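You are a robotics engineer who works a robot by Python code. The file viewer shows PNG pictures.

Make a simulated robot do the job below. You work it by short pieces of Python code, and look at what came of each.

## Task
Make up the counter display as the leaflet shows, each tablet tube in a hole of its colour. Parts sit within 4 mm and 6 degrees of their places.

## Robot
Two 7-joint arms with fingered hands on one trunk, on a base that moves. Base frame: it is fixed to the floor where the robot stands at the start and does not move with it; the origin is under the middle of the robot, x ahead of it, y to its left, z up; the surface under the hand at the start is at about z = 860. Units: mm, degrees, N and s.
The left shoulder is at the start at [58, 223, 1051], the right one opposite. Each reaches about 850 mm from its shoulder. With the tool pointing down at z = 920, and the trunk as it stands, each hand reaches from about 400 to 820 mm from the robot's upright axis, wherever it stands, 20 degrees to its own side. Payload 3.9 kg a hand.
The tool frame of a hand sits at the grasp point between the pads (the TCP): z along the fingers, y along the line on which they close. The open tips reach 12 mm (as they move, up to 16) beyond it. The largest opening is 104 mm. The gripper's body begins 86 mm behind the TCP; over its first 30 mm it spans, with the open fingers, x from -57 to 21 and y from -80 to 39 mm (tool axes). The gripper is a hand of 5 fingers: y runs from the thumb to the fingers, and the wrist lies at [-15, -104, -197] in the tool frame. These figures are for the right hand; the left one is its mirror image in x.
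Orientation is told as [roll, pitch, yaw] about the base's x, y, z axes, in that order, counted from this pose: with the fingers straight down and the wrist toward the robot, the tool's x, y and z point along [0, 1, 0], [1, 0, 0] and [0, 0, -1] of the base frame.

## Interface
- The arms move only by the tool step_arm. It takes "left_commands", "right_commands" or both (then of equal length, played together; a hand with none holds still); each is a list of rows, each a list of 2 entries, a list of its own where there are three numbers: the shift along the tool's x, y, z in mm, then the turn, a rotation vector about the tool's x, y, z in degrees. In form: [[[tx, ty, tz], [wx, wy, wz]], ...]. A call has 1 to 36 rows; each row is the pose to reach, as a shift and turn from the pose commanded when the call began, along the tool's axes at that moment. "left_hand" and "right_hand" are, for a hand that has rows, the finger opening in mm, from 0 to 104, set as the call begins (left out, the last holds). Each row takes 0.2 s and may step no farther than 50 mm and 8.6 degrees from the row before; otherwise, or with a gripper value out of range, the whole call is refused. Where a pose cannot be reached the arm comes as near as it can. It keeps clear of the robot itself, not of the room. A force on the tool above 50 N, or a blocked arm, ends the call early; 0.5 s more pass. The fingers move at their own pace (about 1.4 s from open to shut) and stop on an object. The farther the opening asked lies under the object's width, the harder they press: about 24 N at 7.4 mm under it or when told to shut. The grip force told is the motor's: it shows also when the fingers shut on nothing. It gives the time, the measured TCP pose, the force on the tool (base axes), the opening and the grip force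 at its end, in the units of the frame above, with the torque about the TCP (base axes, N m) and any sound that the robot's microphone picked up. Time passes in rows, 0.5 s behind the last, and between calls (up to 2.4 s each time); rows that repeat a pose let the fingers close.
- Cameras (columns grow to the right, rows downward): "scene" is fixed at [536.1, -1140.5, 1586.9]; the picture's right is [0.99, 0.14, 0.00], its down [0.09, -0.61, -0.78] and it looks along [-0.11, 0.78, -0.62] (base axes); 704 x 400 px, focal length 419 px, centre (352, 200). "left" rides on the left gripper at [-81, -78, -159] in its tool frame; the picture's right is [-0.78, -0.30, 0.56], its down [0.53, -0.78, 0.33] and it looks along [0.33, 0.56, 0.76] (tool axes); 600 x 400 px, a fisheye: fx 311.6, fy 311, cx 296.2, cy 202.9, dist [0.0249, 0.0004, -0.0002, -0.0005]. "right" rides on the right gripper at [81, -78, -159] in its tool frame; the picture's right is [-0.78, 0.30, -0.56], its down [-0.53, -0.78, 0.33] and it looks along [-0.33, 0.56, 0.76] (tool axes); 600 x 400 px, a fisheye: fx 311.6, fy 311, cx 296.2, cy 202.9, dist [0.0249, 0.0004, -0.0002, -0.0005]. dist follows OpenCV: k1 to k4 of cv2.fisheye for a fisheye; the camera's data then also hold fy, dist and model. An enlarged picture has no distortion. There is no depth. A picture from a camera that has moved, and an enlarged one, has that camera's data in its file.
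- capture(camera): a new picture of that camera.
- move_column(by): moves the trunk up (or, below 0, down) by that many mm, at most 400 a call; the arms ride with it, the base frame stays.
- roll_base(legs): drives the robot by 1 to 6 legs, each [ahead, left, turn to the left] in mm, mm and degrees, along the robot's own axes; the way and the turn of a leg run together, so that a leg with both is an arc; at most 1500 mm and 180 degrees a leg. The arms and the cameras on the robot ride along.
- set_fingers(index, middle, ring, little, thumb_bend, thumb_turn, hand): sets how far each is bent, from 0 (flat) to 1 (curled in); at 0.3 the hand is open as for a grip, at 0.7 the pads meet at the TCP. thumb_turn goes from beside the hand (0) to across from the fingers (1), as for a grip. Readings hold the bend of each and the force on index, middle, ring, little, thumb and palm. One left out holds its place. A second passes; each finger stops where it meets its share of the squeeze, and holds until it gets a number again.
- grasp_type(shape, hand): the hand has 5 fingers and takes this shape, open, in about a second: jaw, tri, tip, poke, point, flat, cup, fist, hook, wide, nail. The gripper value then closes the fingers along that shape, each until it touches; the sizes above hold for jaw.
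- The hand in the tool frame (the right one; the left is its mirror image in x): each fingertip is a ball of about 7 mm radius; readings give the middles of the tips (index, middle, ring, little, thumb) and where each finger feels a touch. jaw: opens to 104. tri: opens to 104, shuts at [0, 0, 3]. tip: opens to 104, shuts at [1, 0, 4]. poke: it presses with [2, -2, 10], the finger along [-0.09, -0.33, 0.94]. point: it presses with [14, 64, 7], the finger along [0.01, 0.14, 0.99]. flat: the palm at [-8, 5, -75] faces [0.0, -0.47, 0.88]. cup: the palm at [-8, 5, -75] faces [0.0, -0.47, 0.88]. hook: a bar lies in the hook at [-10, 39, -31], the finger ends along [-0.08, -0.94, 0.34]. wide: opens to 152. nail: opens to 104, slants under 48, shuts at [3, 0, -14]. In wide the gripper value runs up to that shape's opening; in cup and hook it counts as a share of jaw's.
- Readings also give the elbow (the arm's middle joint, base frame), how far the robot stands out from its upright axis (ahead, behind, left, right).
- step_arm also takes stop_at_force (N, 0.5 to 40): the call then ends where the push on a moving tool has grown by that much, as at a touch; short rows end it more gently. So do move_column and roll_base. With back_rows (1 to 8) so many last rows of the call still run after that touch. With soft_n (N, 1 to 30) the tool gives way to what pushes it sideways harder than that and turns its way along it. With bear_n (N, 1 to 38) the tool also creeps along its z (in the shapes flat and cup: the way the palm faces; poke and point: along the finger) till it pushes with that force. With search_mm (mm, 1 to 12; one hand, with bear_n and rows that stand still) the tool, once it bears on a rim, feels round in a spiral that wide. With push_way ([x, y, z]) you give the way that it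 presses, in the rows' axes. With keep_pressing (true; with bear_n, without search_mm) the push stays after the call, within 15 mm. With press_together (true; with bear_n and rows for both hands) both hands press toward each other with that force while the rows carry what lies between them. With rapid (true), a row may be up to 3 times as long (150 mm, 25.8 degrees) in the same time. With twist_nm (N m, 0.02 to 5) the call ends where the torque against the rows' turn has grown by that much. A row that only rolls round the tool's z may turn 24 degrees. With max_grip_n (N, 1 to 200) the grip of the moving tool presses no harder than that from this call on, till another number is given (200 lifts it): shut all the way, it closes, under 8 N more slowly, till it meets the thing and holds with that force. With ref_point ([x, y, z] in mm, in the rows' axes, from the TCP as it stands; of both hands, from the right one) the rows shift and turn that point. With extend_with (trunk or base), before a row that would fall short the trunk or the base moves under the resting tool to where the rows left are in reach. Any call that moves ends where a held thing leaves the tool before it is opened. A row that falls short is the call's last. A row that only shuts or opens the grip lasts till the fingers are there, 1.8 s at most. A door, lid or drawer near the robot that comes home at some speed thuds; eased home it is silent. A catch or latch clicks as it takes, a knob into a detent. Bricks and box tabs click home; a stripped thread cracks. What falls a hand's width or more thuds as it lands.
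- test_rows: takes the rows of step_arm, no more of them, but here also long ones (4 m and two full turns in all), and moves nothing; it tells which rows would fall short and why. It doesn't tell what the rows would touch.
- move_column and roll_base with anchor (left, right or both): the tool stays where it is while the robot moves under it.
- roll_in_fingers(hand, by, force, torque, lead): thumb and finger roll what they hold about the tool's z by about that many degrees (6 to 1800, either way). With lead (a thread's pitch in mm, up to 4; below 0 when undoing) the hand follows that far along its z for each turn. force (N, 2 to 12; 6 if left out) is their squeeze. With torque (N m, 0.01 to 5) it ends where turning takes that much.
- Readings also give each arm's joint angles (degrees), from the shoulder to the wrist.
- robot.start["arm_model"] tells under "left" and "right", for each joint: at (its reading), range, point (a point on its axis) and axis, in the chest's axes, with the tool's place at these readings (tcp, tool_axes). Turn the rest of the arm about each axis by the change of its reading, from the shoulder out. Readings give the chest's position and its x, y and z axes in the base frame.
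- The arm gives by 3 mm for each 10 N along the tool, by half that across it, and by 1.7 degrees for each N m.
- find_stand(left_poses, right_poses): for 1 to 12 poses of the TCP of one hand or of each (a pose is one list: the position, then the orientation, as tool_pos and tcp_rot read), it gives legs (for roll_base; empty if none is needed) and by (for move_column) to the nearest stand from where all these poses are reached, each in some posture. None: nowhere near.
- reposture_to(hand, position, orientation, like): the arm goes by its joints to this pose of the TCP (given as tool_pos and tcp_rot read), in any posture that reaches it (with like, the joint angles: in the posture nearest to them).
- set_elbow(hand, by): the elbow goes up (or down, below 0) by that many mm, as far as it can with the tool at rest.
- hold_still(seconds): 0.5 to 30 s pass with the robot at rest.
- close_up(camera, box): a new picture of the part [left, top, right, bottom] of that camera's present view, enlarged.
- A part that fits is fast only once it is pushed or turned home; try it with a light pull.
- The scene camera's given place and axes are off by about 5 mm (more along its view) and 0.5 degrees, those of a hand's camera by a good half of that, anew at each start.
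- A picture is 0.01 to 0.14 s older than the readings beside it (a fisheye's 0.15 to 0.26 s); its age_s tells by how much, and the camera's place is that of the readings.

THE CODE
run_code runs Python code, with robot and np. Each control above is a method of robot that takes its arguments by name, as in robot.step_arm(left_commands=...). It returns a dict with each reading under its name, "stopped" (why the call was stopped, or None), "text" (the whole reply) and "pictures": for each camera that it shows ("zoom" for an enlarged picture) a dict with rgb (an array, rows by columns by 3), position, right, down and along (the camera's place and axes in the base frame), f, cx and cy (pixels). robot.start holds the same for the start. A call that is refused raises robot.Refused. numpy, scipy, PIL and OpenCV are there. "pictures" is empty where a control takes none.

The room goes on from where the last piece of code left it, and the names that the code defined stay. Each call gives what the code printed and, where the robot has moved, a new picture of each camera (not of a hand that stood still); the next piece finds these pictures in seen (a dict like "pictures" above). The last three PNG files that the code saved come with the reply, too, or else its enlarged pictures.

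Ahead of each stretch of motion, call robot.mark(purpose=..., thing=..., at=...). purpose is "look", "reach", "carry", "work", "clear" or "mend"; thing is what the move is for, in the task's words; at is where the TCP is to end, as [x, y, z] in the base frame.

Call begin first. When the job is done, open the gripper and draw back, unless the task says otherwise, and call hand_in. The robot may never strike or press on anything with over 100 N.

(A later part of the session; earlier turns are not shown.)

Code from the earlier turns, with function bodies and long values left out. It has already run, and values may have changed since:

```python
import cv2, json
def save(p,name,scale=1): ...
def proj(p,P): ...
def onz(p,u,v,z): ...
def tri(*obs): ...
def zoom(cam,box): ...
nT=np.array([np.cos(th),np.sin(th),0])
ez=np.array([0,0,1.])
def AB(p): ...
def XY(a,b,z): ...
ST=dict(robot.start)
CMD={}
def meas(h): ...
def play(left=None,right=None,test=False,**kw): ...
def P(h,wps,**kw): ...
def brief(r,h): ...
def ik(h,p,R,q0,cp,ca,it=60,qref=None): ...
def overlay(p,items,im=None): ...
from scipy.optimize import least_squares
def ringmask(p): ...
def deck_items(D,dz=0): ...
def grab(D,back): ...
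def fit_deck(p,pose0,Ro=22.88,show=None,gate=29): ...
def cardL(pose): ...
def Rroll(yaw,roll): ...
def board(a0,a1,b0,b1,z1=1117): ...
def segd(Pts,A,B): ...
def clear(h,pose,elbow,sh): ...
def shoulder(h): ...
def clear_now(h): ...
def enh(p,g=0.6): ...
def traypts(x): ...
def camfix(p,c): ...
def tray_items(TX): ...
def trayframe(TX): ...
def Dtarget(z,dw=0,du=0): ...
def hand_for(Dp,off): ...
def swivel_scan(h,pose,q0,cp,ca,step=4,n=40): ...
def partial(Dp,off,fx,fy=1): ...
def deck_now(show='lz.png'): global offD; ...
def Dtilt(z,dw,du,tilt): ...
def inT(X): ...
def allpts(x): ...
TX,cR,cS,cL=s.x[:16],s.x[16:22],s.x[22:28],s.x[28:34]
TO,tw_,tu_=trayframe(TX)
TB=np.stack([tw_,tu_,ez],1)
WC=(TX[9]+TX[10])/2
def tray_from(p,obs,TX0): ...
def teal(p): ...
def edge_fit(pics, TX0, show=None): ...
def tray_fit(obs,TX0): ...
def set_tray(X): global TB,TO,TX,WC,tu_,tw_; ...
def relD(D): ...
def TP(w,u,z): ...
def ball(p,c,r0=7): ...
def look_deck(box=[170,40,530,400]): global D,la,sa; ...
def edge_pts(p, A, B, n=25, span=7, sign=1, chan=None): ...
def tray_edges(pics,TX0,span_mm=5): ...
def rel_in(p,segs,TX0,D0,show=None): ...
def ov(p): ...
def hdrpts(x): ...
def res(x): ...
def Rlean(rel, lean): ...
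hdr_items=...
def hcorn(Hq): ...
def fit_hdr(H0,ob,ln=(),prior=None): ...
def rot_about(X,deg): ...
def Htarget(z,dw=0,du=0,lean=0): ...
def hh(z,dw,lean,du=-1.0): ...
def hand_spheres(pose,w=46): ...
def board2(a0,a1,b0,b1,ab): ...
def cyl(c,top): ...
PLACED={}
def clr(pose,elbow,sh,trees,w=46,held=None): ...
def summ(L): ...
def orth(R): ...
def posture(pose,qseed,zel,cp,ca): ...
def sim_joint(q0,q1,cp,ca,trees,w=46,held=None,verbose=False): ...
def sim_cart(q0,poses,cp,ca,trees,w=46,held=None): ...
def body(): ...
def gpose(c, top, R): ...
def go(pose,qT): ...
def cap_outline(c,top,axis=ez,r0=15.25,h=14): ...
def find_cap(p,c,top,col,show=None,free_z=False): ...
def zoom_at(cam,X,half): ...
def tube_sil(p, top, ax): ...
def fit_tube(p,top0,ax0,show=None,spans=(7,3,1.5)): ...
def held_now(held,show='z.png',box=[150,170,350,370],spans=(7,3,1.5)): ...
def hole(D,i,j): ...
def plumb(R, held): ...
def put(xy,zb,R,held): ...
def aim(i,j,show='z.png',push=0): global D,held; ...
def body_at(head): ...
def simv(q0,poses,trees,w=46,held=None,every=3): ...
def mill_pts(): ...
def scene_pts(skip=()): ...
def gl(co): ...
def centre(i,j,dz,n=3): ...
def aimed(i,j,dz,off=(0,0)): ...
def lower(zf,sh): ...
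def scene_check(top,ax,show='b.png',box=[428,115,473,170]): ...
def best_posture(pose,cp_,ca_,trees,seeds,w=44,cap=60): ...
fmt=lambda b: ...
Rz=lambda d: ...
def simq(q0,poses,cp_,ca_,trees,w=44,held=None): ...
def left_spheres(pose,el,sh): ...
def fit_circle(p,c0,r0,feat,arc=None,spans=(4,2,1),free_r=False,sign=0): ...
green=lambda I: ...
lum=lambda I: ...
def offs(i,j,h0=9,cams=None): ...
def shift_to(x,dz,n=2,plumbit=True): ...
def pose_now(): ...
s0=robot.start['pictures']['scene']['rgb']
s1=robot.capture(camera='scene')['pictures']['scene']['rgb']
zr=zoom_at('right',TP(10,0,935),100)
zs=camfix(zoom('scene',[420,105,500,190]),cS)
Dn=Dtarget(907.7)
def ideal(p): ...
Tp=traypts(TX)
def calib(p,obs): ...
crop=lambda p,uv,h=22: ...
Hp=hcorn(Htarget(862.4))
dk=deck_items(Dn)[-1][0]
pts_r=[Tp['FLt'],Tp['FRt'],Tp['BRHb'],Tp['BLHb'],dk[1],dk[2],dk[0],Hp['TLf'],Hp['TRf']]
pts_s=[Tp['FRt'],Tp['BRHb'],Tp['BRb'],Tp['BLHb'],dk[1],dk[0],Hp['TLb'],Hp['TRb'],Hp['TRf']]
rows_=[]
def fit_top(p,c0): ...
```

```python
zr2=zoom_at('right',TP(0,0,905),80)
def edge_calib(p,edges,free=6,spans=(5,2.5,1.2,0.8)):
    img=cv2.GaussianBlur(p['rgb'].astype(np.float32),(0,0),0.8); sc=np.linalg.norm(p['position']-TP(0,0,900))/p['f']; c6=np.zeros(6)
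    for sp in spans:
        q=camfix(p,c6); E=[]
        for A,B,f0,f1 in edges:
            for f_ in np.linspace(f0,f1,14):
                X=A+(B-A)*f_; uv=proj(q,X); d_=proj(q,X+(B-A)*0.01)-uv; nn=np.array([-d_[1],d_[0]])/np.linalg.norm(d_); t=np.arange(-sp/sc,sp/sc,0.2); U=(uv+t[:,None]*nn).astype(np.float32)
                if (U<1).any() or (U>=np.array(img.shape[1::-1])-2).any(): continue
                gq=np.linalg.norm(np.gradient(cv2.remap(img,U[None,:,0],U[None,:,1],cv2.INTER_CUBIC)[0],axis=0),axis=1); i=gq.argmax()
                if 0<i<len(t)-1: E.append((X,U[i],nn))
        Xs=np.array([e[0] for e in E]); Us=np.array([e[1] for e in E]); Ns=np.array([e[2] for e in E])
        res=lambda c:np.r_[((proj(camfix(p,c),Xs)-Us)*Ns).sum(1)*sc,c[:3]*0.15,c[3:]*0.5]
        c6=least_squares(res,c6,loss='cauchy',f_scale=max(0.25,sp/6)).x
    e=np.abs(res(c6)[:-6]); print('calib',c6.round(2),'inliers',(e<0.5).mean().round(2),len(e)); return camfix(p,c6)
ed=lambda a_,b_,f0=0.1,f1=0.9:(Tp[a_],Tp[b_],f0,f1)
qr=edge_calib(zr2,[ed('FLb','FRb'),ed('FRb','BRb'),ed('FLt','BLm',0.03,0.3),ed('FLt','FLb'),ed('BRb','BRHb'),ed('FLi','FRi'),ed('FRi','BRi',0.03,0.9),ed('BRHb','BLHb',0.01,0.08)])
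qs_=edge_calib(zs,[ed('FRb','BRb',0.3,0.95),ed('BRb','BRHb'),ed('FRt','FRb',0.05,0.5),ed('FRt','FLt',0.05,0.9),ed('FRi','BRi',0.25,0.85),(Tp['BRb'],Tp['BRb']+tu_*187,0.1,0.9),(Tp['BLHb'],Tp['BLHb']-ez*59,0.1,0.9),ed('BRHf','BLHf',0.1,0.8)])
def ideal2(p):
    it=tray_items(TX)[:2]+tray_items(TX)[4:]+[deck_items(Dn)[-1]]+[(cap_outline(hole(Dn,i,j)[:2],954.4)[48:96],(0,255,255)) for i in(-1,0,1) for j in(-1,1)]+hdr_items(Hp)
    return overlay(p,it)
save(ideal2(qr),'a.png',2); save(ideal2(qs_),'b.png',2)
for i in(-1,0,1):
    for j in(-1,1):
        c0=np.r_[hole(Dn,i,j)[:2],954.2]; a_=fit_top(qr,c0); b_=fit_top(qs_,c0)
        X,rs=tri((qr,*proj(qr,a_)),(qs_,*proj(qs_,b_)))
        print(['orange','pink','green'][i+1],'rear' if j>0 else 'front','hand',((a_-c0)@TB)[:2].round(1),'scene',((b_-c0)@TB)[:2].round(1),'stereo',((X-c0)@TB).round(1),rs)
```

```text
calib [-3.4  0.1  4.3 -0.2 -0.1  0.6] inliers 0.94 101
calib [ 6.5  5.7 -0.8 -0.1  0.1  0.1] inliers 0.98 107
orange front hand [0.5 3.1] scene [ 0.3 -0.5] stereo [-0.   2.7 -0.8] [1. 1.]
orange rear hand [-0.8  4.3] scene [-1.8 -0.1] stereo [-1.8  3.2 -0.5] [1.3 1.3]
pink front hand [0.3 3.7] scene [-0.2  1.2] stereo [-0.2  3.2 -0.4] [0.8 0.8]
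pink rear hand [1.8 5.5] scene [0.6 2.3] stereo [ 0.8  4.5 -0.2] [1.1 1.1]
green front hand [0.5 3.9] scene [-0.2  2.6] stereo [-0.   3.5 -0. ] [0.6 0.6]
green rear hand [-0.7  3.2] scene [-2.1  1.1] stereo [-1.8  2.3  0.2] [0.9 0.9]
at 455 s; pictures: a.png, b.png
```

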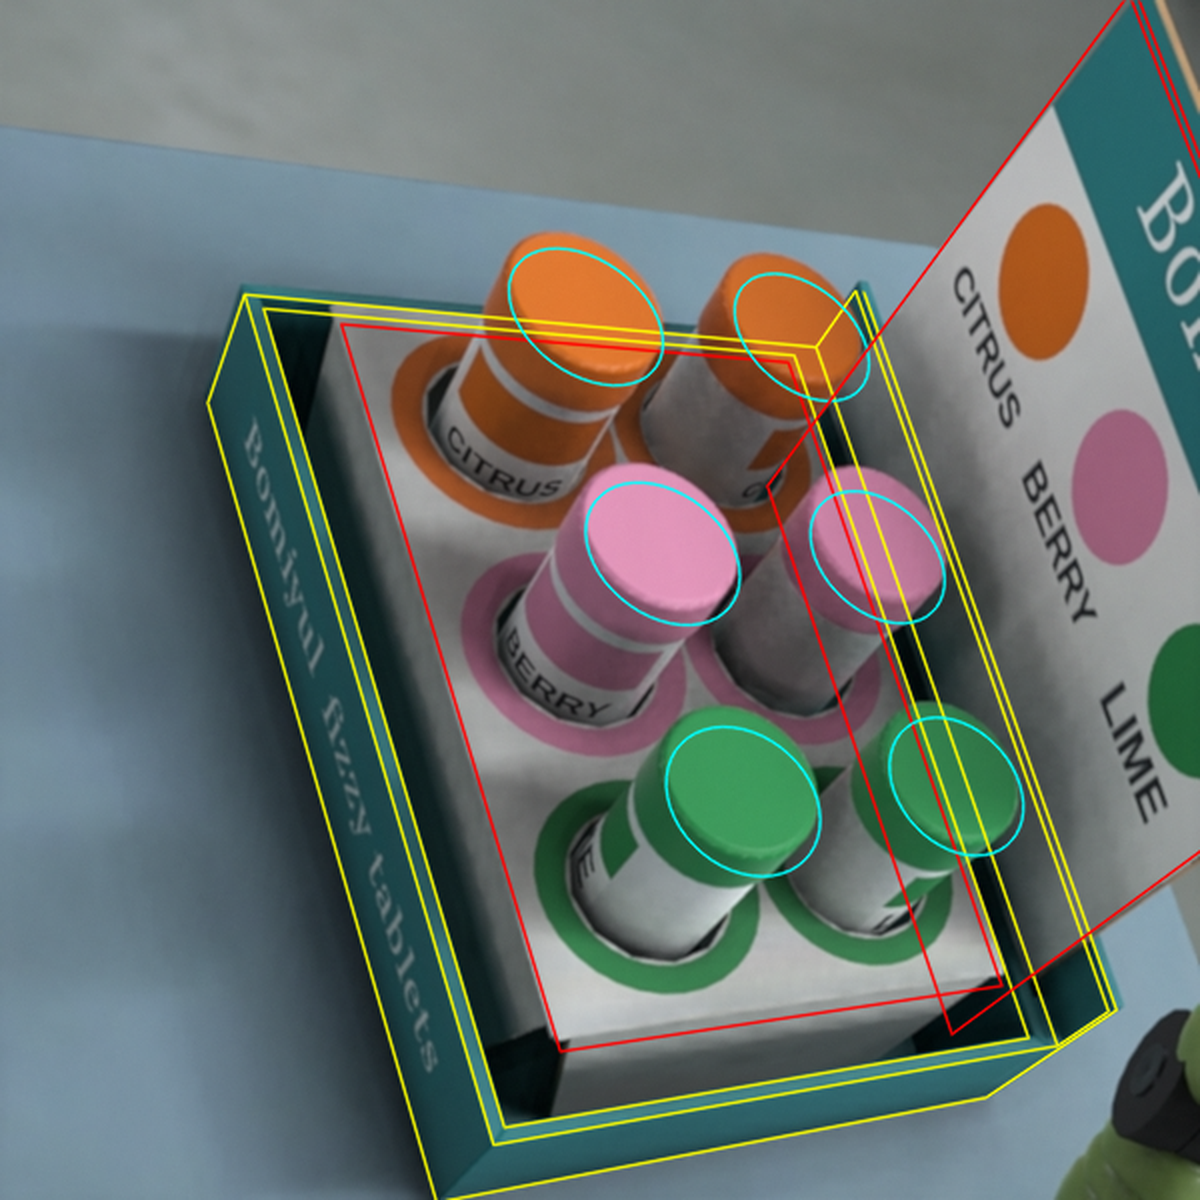

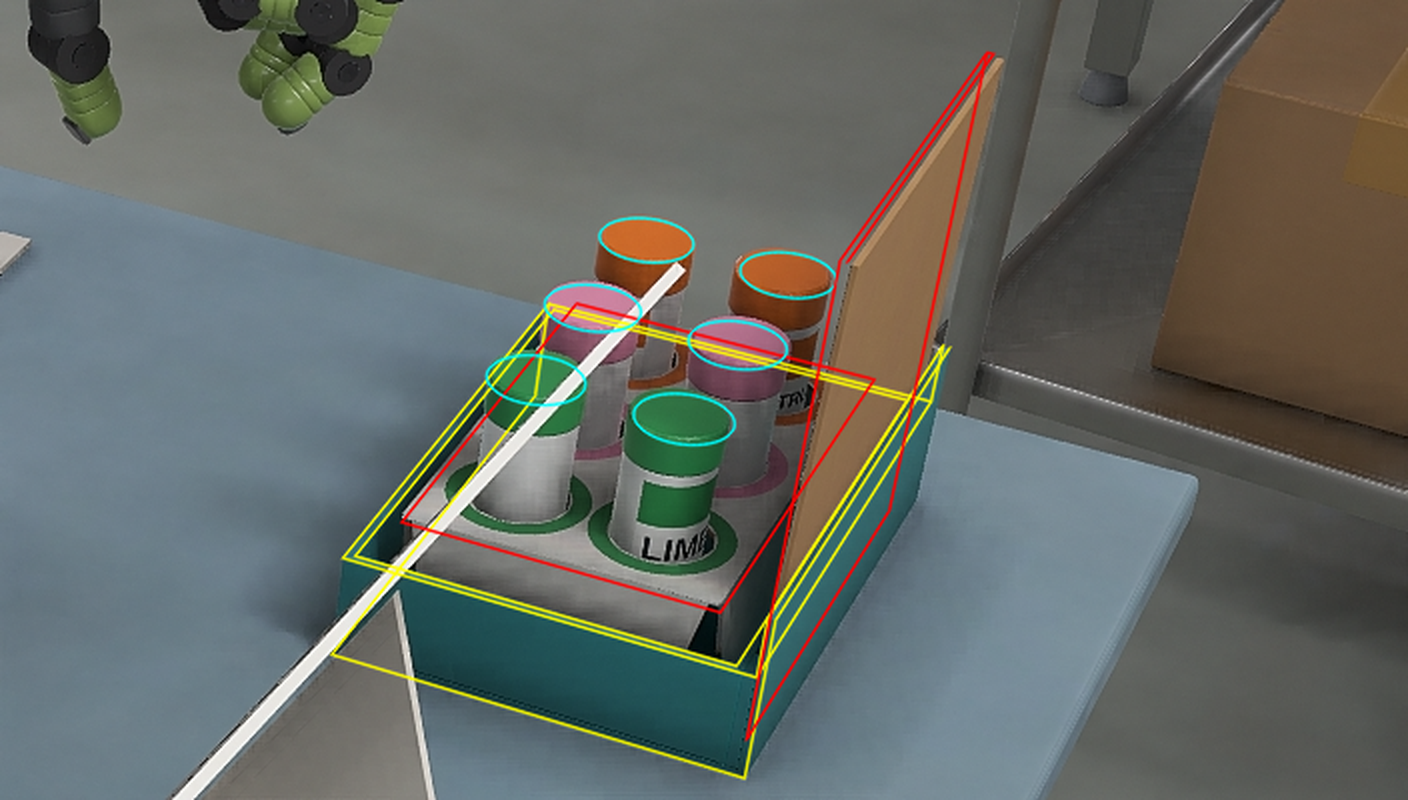

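```python
names_=['FLt','FLb','FRt','FRi','BRHb','BLHb','BRb','BRm']; tiles=[]; ZZ=[]
for X in [Tp[k] for k in names_]+[dk[0],dk[1],dk[2],Hp['TRf']]:
    zz=zoom_at('right',X,12); ZZ.append(zz); im=cv2.resize(np.clip(zz['rgb']*1.5,0,255).astype(np.uint8),(300,300),interpolation=cv2.INTER_AREA)
    for g_ in range(0,300,50): cv2.line(im,(g_,0),(g_,6),(255,255,0)); cv2.line(im,(0,g_),(6,g_),(255,255,0))
    cv2.drawMarker(im,tuple(int(round(v/2)) for v in proj(zz,X)),(255,0,0),cv2.MARKER_CROSS,9,1); tiles.append(im)
save(np.vstack([np.hstack(tiles[i*4:i*4+4]) for i in range(3)]),'a.png',1); print(zz['rgb'].shape)
```

```text
(600, 600, 3)
at 455 s; pictures: a.png
```

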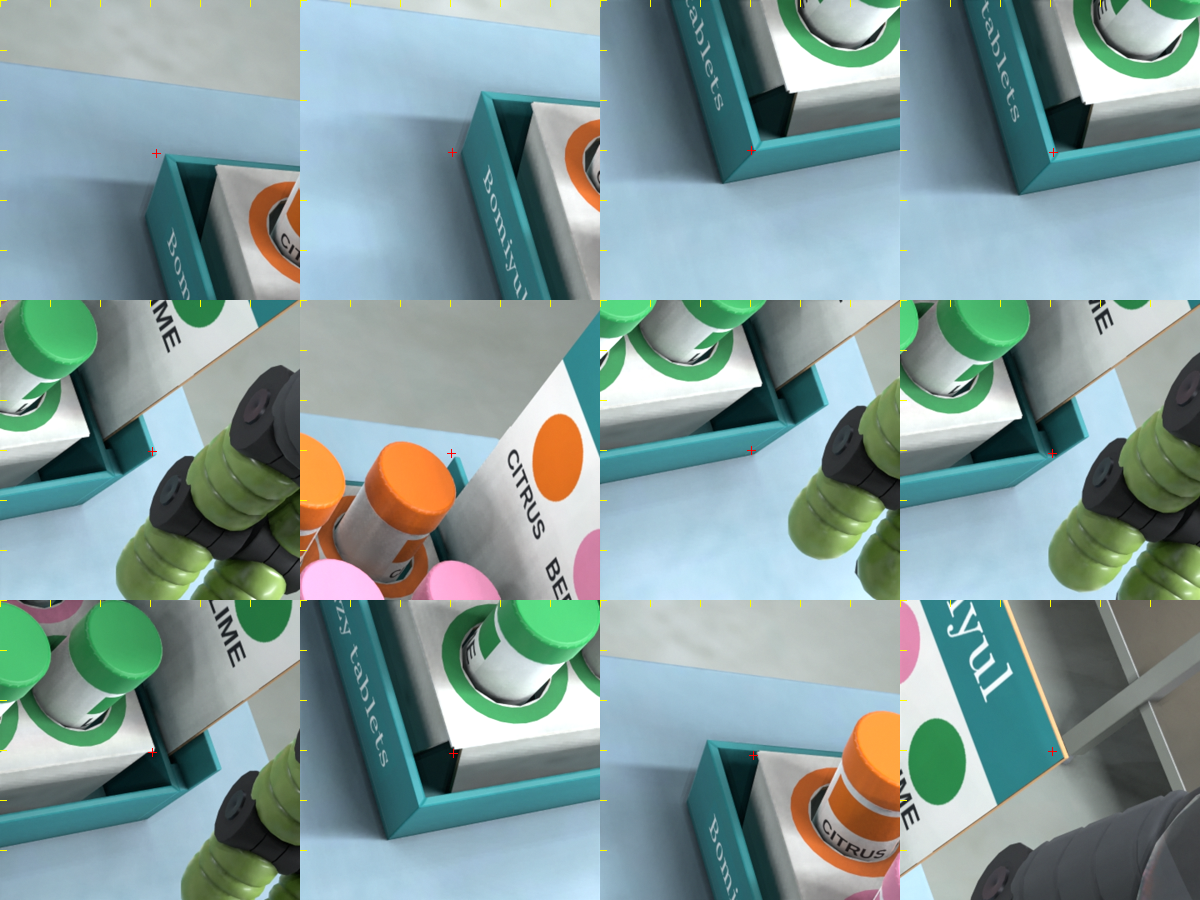

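```python
XS=[Tp[k] for k in names_]+[dk[0],dk[1],dk[2],Hp['TRf']]; tiles=[]; ORG=[]
for X,zz in zip(XS,ZZ):
    uv=proj(zz,X); o=(uv+[6,2]).round().astype(int)-30; ORG.append(o)
    im=cv2.resize(np.clip(zz['rgb'][o[1]:o[1]+60,o[0]:o[0]+60]*1.7,0,255).astype(np.uint8),(300,300),interpolation=cv2.INTER_CUBIC)
    for g_ in range(0,300,50): cv2.line(im,(g_,0),(g_,6),(255,255,0)); cv2.line(im,(0,g_),(6,g_),(255,255,0))
    cv2.drawMarker(im,tuple(int(round(v)) for v in (uv-o+0.5)*5-0.5),(255,0,0),cv2.MARKER_CROSS,9,1); tiles.append(im)
save(np.vstack([np.hstack(tiles[i*4:i*4+4]) for i in range(3)]),'a.png',1)
```

```text
at 455 s; pictures: a.png
```

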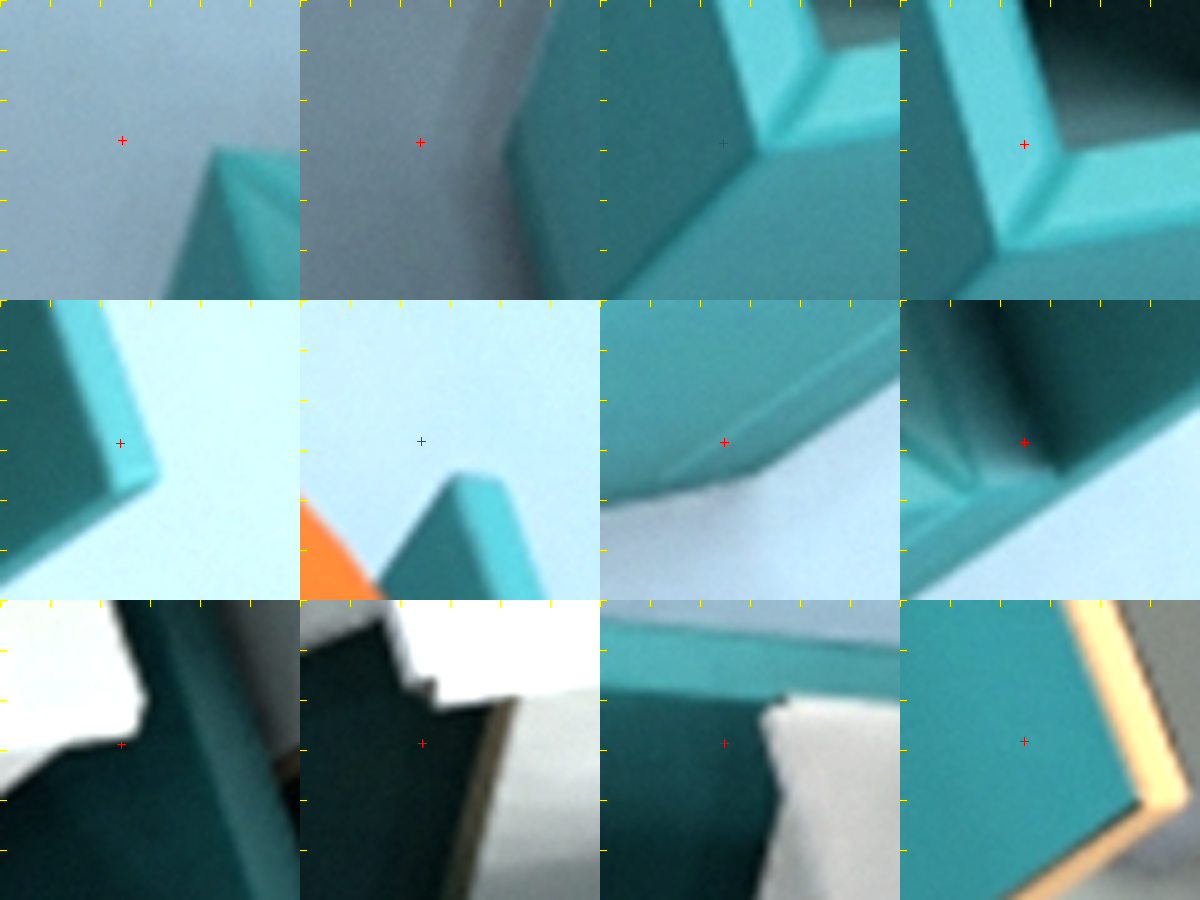

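```python
pk={0:(215,147),1:(203,152),2:(157,152),3:(160,154),4:(161,178),5:(202,180),6:(157,173),8:(148,100),9:(135,80),10:(188,96),11:(241,201)}
UV={i:(np.array(v)+0.5)/5-0.5+ORG[i] for i,v in pk.items()}
def resc(c): return np.r_[np.concatenate([(proj(camfix(ZZ[i],c),XS[i])-UV[i])*np.linalg.norm(XS[i]-ZZ[i]['position'])/ZZ[i]['f'] for i in range(7)]),c[:3]*0.05,c[3:]*0.2]
s_=least_squares(resc,np.zeros(6)); print(s_.x.round(2),s_.fun[:14].round(2)); c6=s_.x
for i,nm in((8,'deck rear right'),(9,'deck front right'),(10,'deck front left')):
    X=onz(camfix(ZZ[i],c6),*UV[i],907.7); print(nm,((X-XS[i])@TB).round(1))
qr=camfix(zr2,c6)
for i in(-1,0,1):
    for j in(-1,1):
        c0=np.r_[hole(Dn,i,j)[:2],954.2]; a_=fit_top(qr,c0); b_=fit_top(qs_,c0)
        X,rs=tri((qr,*proj(qr,a_)),(qs_,*proj(qs_,b_)))
        print(['orange','pink','green'][i+1],'rear' if j>0 else 'front','hand',((a_-c0)@TB)[:2].round(1),'scene',((b_-c0)@TB)[:2].round(1),'stereo',((X-c0)@TB).round(1),rs)
X=onz(camfix(ZZ[11],c6),*UV[11],XS[11][2]); print('header top right',((X-XS[11])@TB).round(1))
save(ideal2(qr),'a.png',2)
```

```text
[-0.1 -0.3 -0.1 -0.1  0.   0.6] [-0.1  0.1  0.1 -0.2  0.1 -0.1  0.  -0.1 -0.1  0.2 -0.1 -0.1  0.1  0.1]
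deck rear right [0.6 3.3 0. ]
deck front right [-0.2  2.7  0. ]
deck front left [-0.1  2.5  0. ]
orange front hand [-0.6  0.3] scene [ 0.3 -0.5] stereo [-0.2  0.9 -0.8] [0. 0.]
orange rear hand [-2.9  1.3] scene [-1.8 -0.1] stereo [-2.2  2.  -1. ] [0.1 0.1]
pink front hand [-0.8  1.6] scene [-0.2  1.2] stereo [-0.5  2.  -0.5] [0.1 0.1]
pink rear hand [-0.2  3.2] scene [0.6 2.3] stereo [ 0.3  3.6 -0.7] [0. 0.]
green front hand [-0.6  2.7] scene [-0.2  2.6] stereo [-0.3  2.8 -0.2] [0.1 0.1]
green rear hand [-2.6  1.7] scene [-2.1  1.1] stereo [-2.3  1.8 -0.4] [0. 0.]
header top right [ 2.8 -0.4  0. ]
at 455 s; pictures: a.png
```

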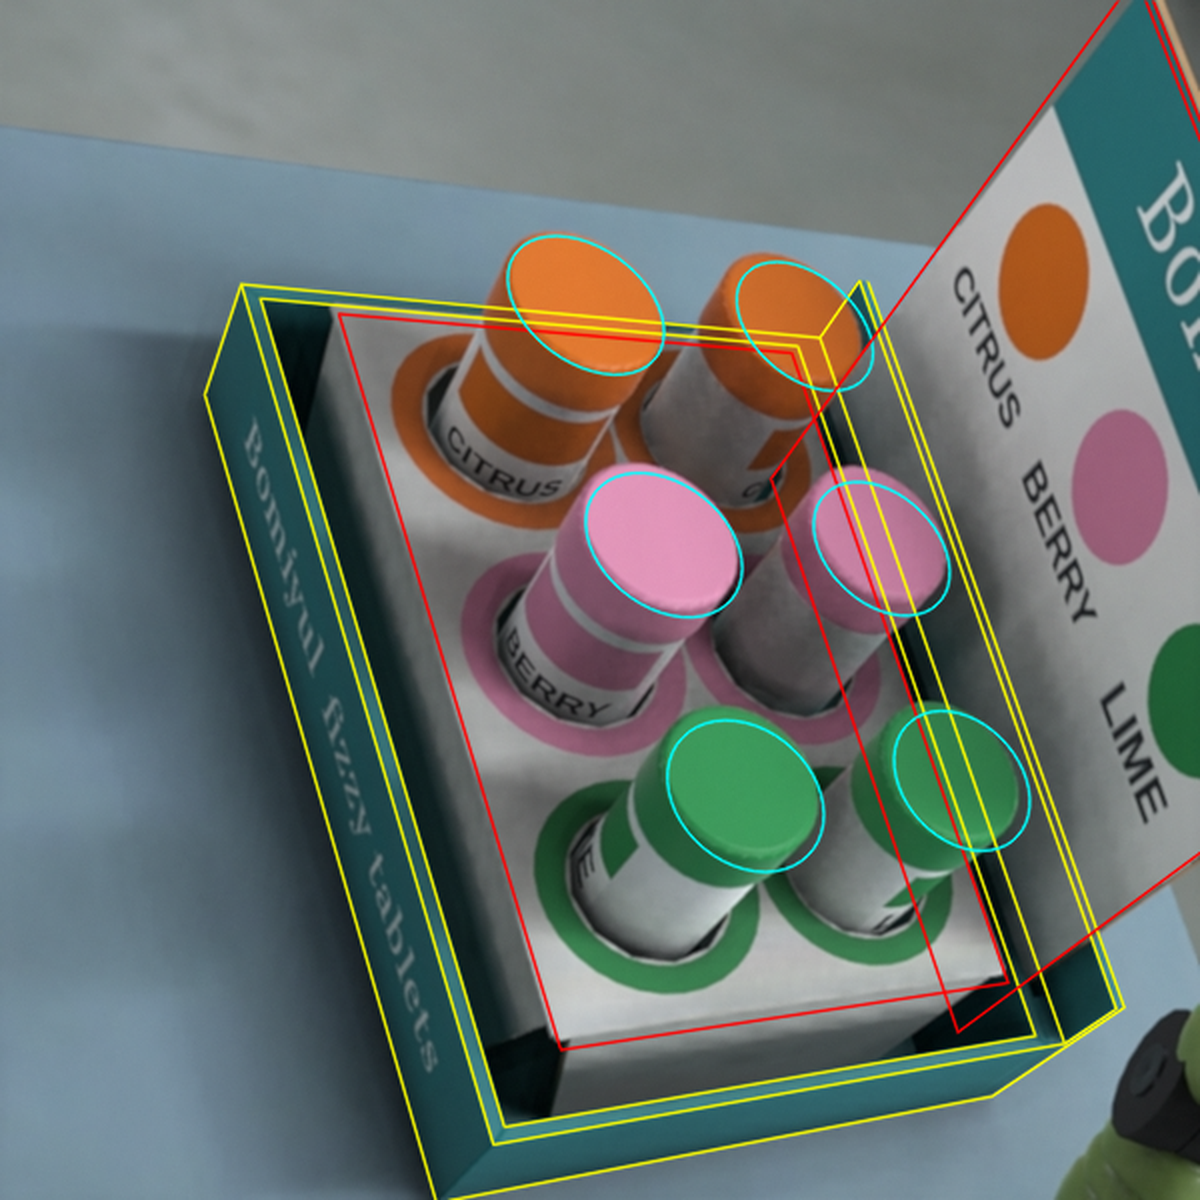

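```python
MEAS={'orange2':(-1,-1,-0.2,0.9),'orange1':(-1,1,-2.2,2.0),'pink2':(0,-1,-0.5,2.0),'pink1':(0,1,0.3,3.6),'green1':(1,-1,-0.3,2.8),'green2':(1,1,-2.3,1.8)}
for k,(i,j,dw,du) in MEAS.items(): PLACED[k]=hole(Dn,i,j)+tw_*dw+tu_*du
print(PLACED['pink1'])
cp,ca=body(); trees=scene_pts(skip=('pink1',)); qa=np.array([76,25,-83,34,121,-63,-100.])
for lean in(14,18):
    for rel in(126,129,132,135):
        ga=gpose(PLACED['pink1'],954.9,Rlean(rel,lean)); q,e,pts=ik('right',*ga,qa,cp,ca,it=10); gb=(ga[0]-tu_*2.8,ga[1])
        print(lean,rel,'e%.1f'%e,q.round().astype(int),AB(pts[3]).round(),{k:np.round(v,1).tolist() for k,v in clr(ga,pts[3],pts[1],trees,40).items() if k!='low'},[round(clr(P_,pts[3],pts[1],trees,w)['tubes'][1],1) for P_,w in((ga,29),(gb,29),(gb,39))])
```

```text
[715.4  -3.  907.7]
14 126 e0.0 [ 77  21 -84  27 121 -65 -97] [ 477.  -41. 1202.] {'own': [60.0, 264.3], 'mill': [86.3, 118.9], 'hdr': [70.9, 12.7], 'tubes': [151.4, -2.1]} [np.float64(-0.7), np.float64(1.6), np.float64(0.1)]
14 129 e0.0 [  77   18  -83   21  122  -69 -103] [ 470.  -24. 1203.] {'own': [58.1, 271.3], 'mill': [91.1, 119.2], 'hdr': [70.2, 10.4], 'tubes': [151.9, -0.2]} [np.float64(0.9), np.float64(3.0), np.float64(1.8)]
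14 132 e0.6 [  78   11  -82    7  123  -75 -112] [ 454.    8. 1206.] {'own': [57.3, 272.0], 'mill': [101.6, 115.3], 'hdr': [69.7, 8.1], 'tubes': [152.4, 1.8]} [np.float64(2.5), np.float64(1.5), np.float64(1.9)]
14 135 e7.3 [  78   10  -82    4  123  -78 -116] [ 449.   17. 1207.] {'own': [57.4, 271.0], 'mill': [104.3, 111.8], 'hdr': [69.4, 5.7], 'tubes': [152.9, 2.3]} [np.float64(1.9), np.float64(-0.2), np.float64(-0.2)]
18 126 e0.0 [ 76  26 -84  38 120 -59 -95] [ 486.  -70. 1199.] {'own': [64.4, 257.9], 'mill': [77.5, 111.2], 'hdr': [71.6, 16.2], 'tubes': [149.0, -1.3]} [np.float64(0.1), np.float64(2.3), np.float64(0.8)]
18 129 e0.0 [  76   24  -83   34  121  -62 -100] [ 483.  -60. 1199.] {'own': [61.9, 265.1], 'mill': [78.5, 112.1], 'hdr': [70.3, 14.5], 'tubes': [149.4, 0.6]} [np.float64(1.6), np.float64(3.1), np.float64(2.6)]
18 132 e0.0 [  76   22  -82   29  122  -66 -105] [ 479.  -48. 1199.] {'own': [59.4, 270.4], 'mill': [80.8, 109.7], 'hdr': [69.3, 12.0], 'tubes': [149.8, 2.5]} [np.float64(3.3), np.float64(1.3), np.float64(1.7)]
18 135 e0.0 [  77   19  -82   23  122  -70 -110] [ 473.  -31. 1200.] {'own': [57.3, 269.4], 'mill': [85.1, 105.7], 'hdr': [68.4, 9.5], 'tubes': [150.3, 2.1]} [np.float64(1.7), np.float64(-0.4), np.float64(-0.4)]
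at 455 s; pictures: none, as the robot has not moved
```

```python
Rg=Rlean(131,18); g=gpose(PLACED['pink1'],954.9,Rg); pre=(g[0]+ez*32,Rg)
poses=P('right',[(XY(625,225,1045),Rlean(118,16)),(pre[0]+ez*18-nT*5,Rg),pre],step=32,dang=7.5)+[pre,pre]
res_=sim_cart(ST['right_joint angles'],poses,cp,ca,scene_pts(),41); print(len(poses),res_)
t=play(right=poses+[g],test=True); assert t.startswith('every row') and res_[0]['hdr'][1]>10 and res_[0]['own'][0]>40
robot.mark(purpose='mend',thing='pink tablet tube',at=g[0].round().tolist())
r=play(right=poses); brief(r,'right'); print(r['right_joint angles'],AB(r['right_elbow']),(meas('right')[0]-pre[0]).round(1))
```

```text
19 ({'own': (68, 139), 'mill': (86, 115), 'hdr': (100, 15), 'tubes': (180, 19), 'low': (221, 62)}, array([ 77.2,  24.8, -77.5,  35.5, 115.4, -66.8, -98.1]), array([ 486.,  -63., 1208.]))
stopped: None | t 460.1 | pos [713.4, -5.3, 983.0] rot [-17.9, -0.1, 109.6] F [0.3, -0.1, -0.7] T [-0.04, 0.02, 0.01] w 39.1 ff [0.0, 0.0, 0.0, 0.0, 0.0, 0.1]
    ["right joints allow a turn about the tool's z of: [40.0, -10.0]"]
[76.5, 26.0, -76.0, 37.7, 114.0, -67.0, -97.5] [ 488.8  -69.  1207.6] [-0.9 -2.  -0.2]
at 460 s; pictures: scene, right
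```

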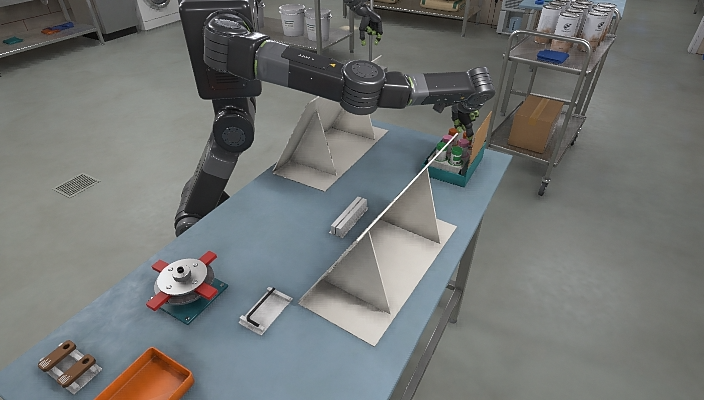

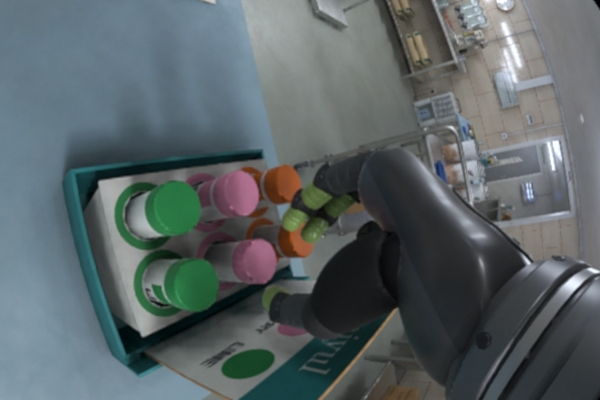

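```python
z=zoom_at('right',np.r_[PLACED['pink1'][:2],950],55); pm,Rm=meas('right')
c0=np.r_[PLACED['pink1'][:2],953.9]; th=np.linspace(0,2*np.pi,60); cir=lambda c,r_:c+r_*np.stack([np.cos(th),np.sin(th),0*th],1)
for k in PLACED:
    c1=np.r_[PLACED[k][:2],953.9]
    if k in('pink1','green2','pink2'):
        c_=fit_top(z,c1); print(k,((c_-c1)@TB).round(1))
        if k=='pink1': cc=c_
save(overlay(z,[(cir(cc,15.1),(255,255,0))]),'a.png',1.6)
print('cap top in tool if lowered 32',((cc-(pm-ez*32))@Rm).round(1),'model',((c0-(pm-ez*32))@Rm).round(1))
zs2=zoom('scene',[425,105,490,175]); save(zs2['rgb'],'b.png',1.7)
```

```text
pink1 [ 0.  -1.2  0. ]
pink2 [ 0.4 -1.4  0. ]
green2 [-0.  -0.9  0. ]
cap top in tool if lowered 32 [-2.6  0.6 -2.2] model [-3.4  1.6 -1.9]
at 460 s; pictures: a.png, b.png
```

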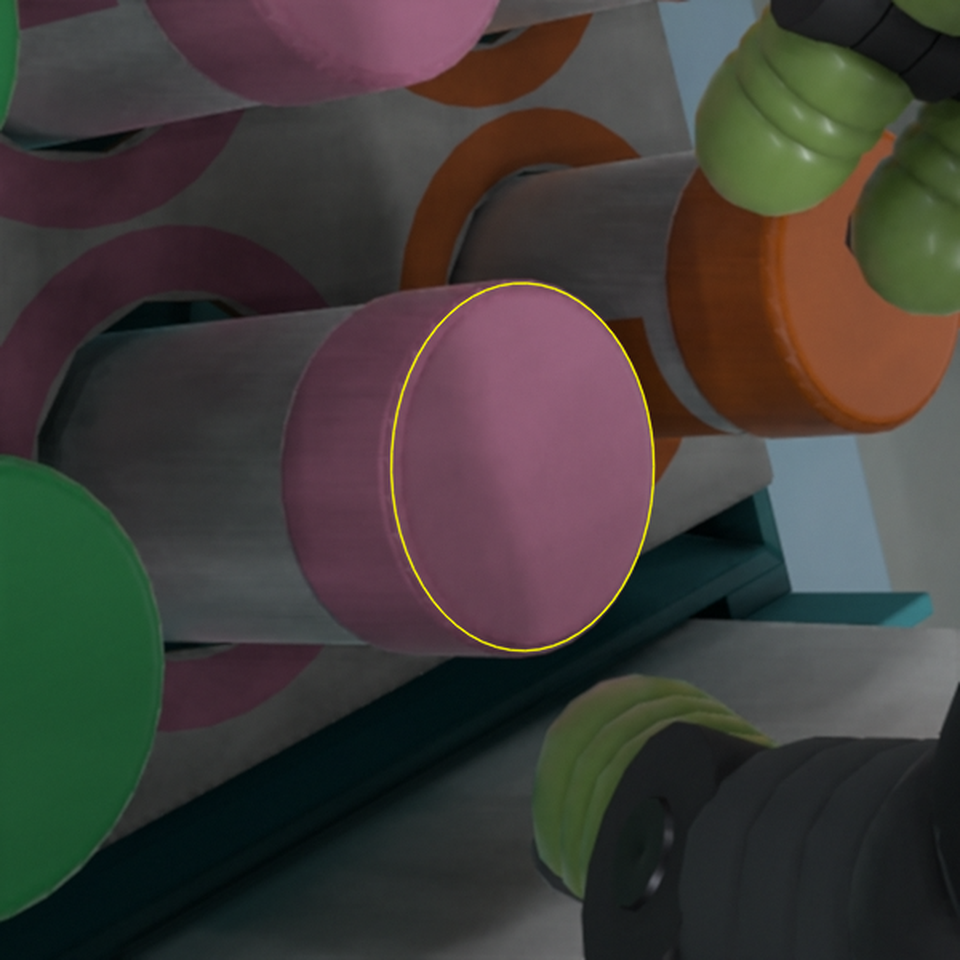

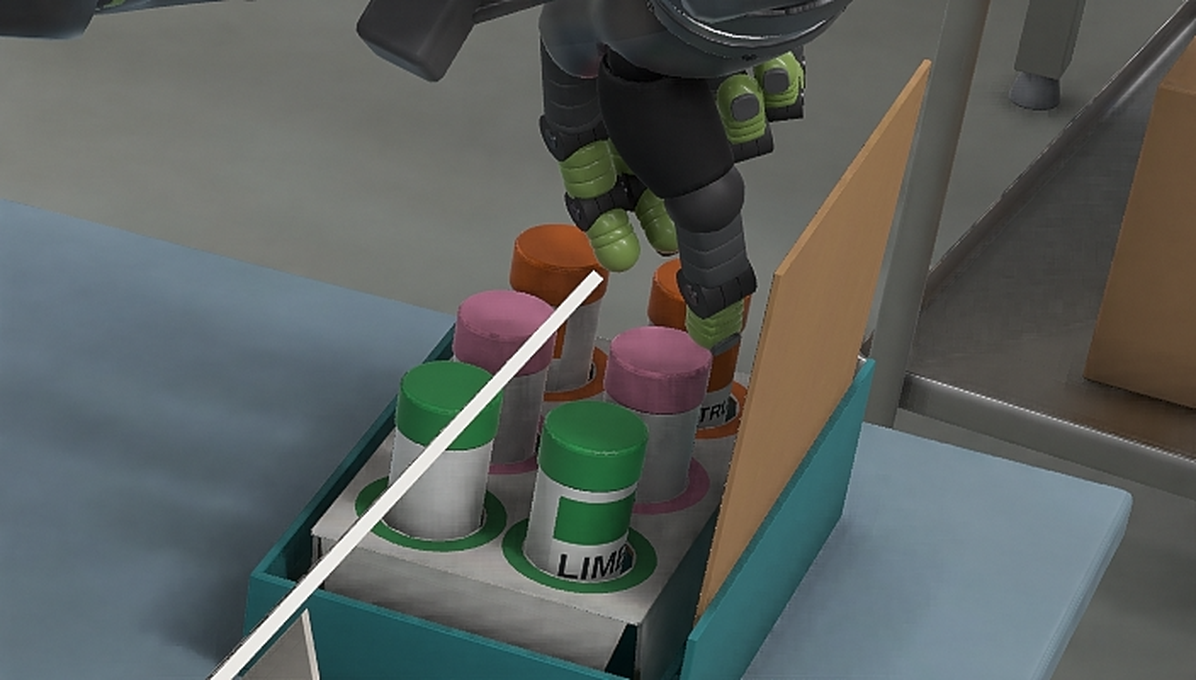

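```python
pc,Rc=CMD['right']; tg=pc-ez*33+tu_*0.4
poses=[(pc+(tg-pc)*f_,Rc) for f_ in(0.15,0.35,0.55,0.72,0.86,0.95,1.0,1.0)]
r=play(right=poses,stop_at_force=1.5); brief(r,'right'); assert not r['stopped']
pm,Rm=meas('right'); z=zoom('right',[215,170,355,310]); cc=fit_top(z,c0); print('cap',((cc-c0)@TB).round(1),'in tool',((cc-pm)@Rm).round(1))
save(overlay(z,[(cir(cc,15.1),(255,255,0))]),'a.png',1.5)
zs2=zoom('scene',[425,105,490,175]); save(zs2['rgb'],'b.png',1.7)
```

```text
stopped: None | t 462.1 | pos [713.7, -3.9, 951.5] rot [-17.8, -0.1, 109.6] F [0.2, 0.6, -0.2] T [0.01, -0.03, -0.06] w 39.1 ff [0.0, 0.0, 0.0, 0.0, 0.0, 0.1]
    ["right joints allow a turn about the tool's z of: [40.0, -10.0]"]
cap [-1.8 -0.5  0. ] in tool [-1.   1.2 -2.2]
at 462 s; pictures: scene, right, a.png, b.png
```

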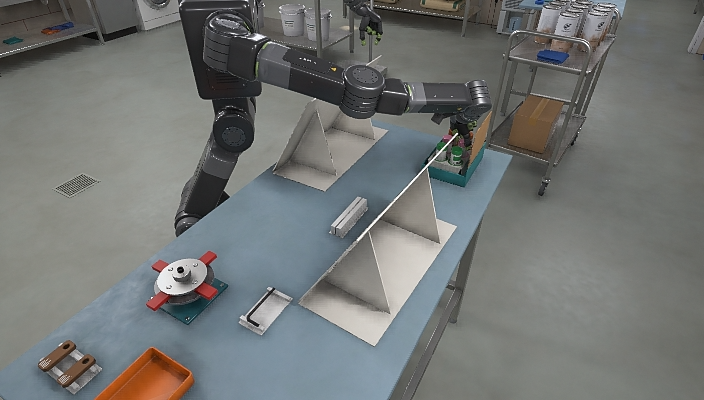

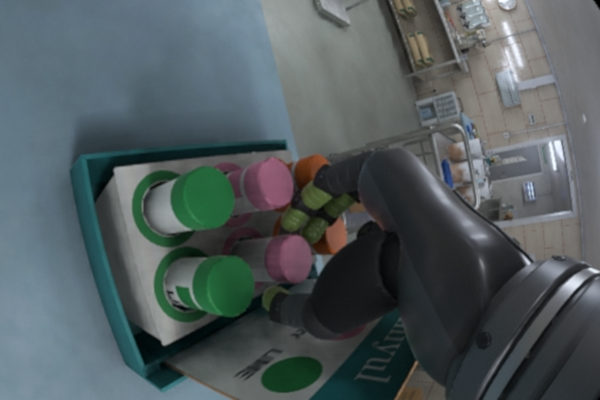

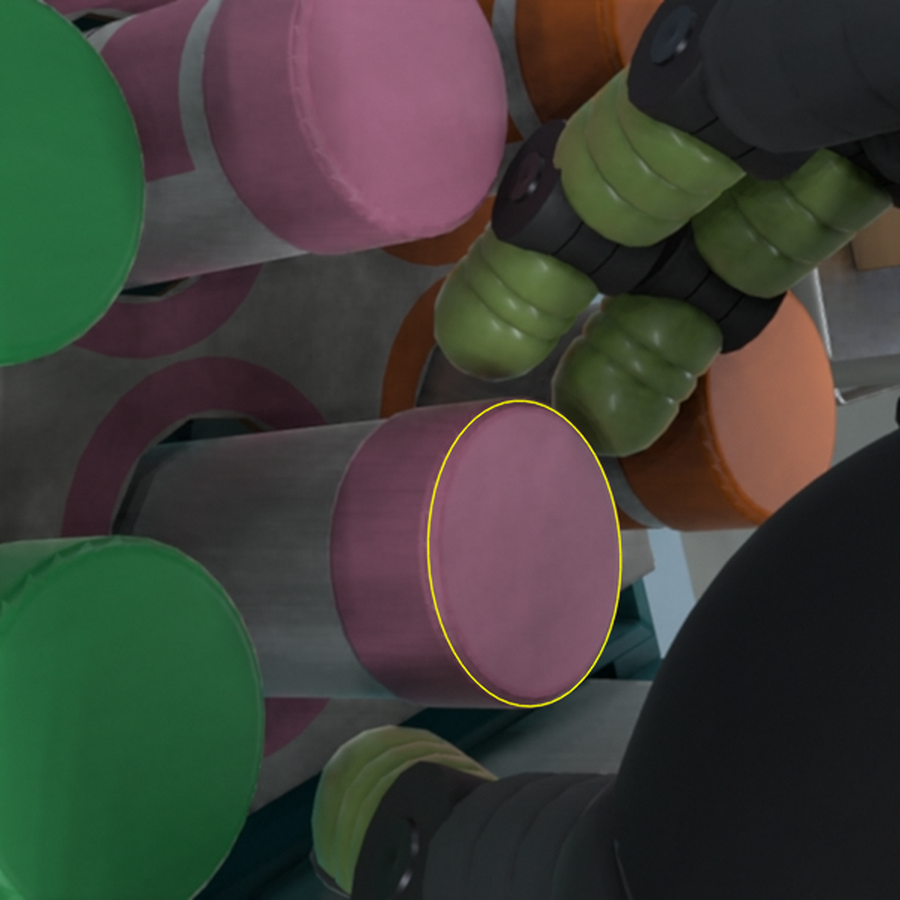

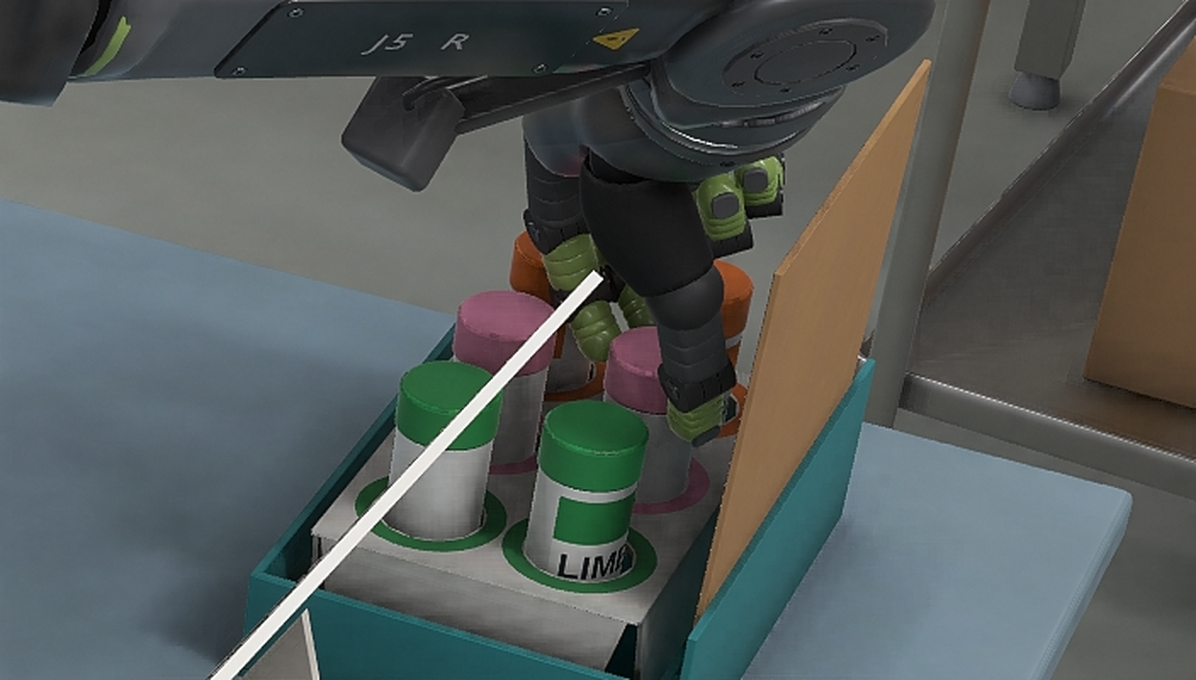

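```python
ref_r=z; ref_s=zoom('scene',[440,125,485,170]); p_ref=meas('right')
r=play(right=[CMD['right']],right_hand=20,max_grip_n=7); brief(r,'right')
```

```text
stopped: None | t 463.3 | pos [713.9, -4.2, 951.4] rot [-17.8, -0.1, 109.6] F [-0.2, 0.3, 0.5] T [0.04, 0.01, -0.01] w 27.1 ff [1.2, 1.6, 0.0, 0.0, 2.4, 0.0]
    ["right joints allow a turn about the tool's z of: [40.0, -10.0]"]
at 463 s; pictures: scene, right, 833_zoom.png
```

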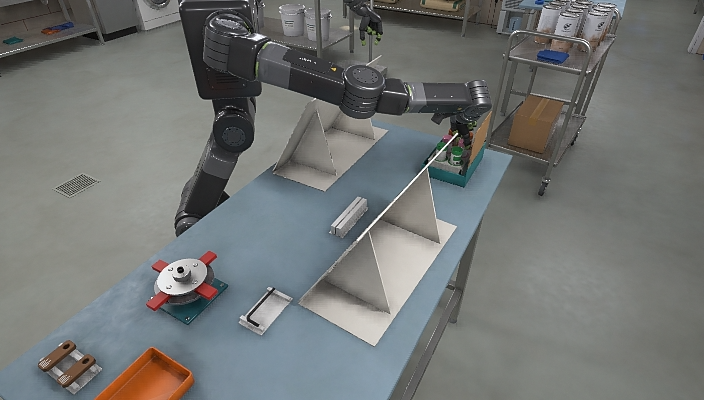

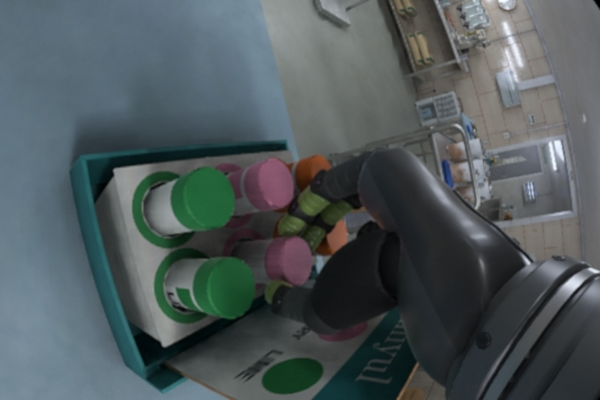

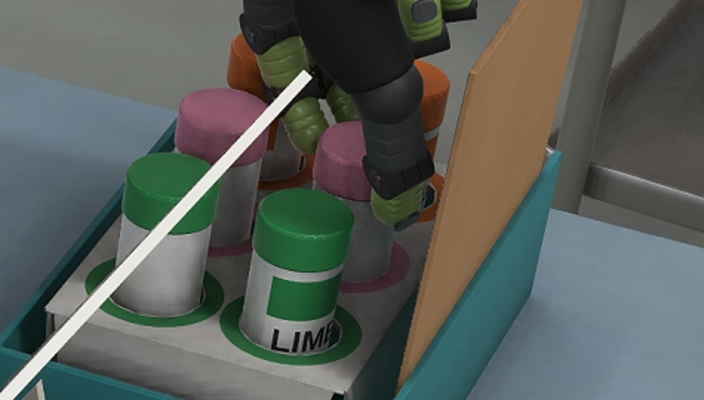

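```python
def cmp_views():
    z=zoom('right',[215,170,355,310]); s_=zoom('scene',[440,125,485,170])
    f=lambda A,B:np.dstack([np.clip(cv2.cvtColor(B,cv2.COLOR_RGB2GRAY)*1.6,0,255)]+[np.clip(cv2.cvtColor(A,cv2.COLOR_RGB2GRAY)*1.6,0,255)]*2).astype(np.uint8)
    save(np.hstack([np.clip(z['rgb']*1.6,0,255).astype(np.uint8),f(ref_r['rgb'],z['rgb'])]),'a.png',1.2)
    save(np.hstack([np.clip(s_['rgb'][:,150:550]*1.3,0,255).astype(np.uint8),f(ref_s['rgb'],s_['rgb'])[:,150:550]]),'b.png',1.8)
    cc=fit_top(z,c0); print('cap',((cc-c0)@TB).round(1),'tcp shift',((meas('right')[0]-p_ref[0])@TB).round(1))
cmp_views(); print(ST['right_fingertips'],ST['right_finger forces'])
```

```text
cap [-0.2 -0.9  0. ] tcp shift [ 0.3 -0.2 -0.1]
[[9.6, 19.0, 3.8], [-7.4, 20.1, 3.8], [-24.5, -7.1, -58.4], [-36.1, -7.9, -64.2], [-0.7, -21.4, 3.4]] [1.2, 1.6, 0.0, 0.0, 2.4, 0.0]
at 463 s; pictures: a.png, b.png
```

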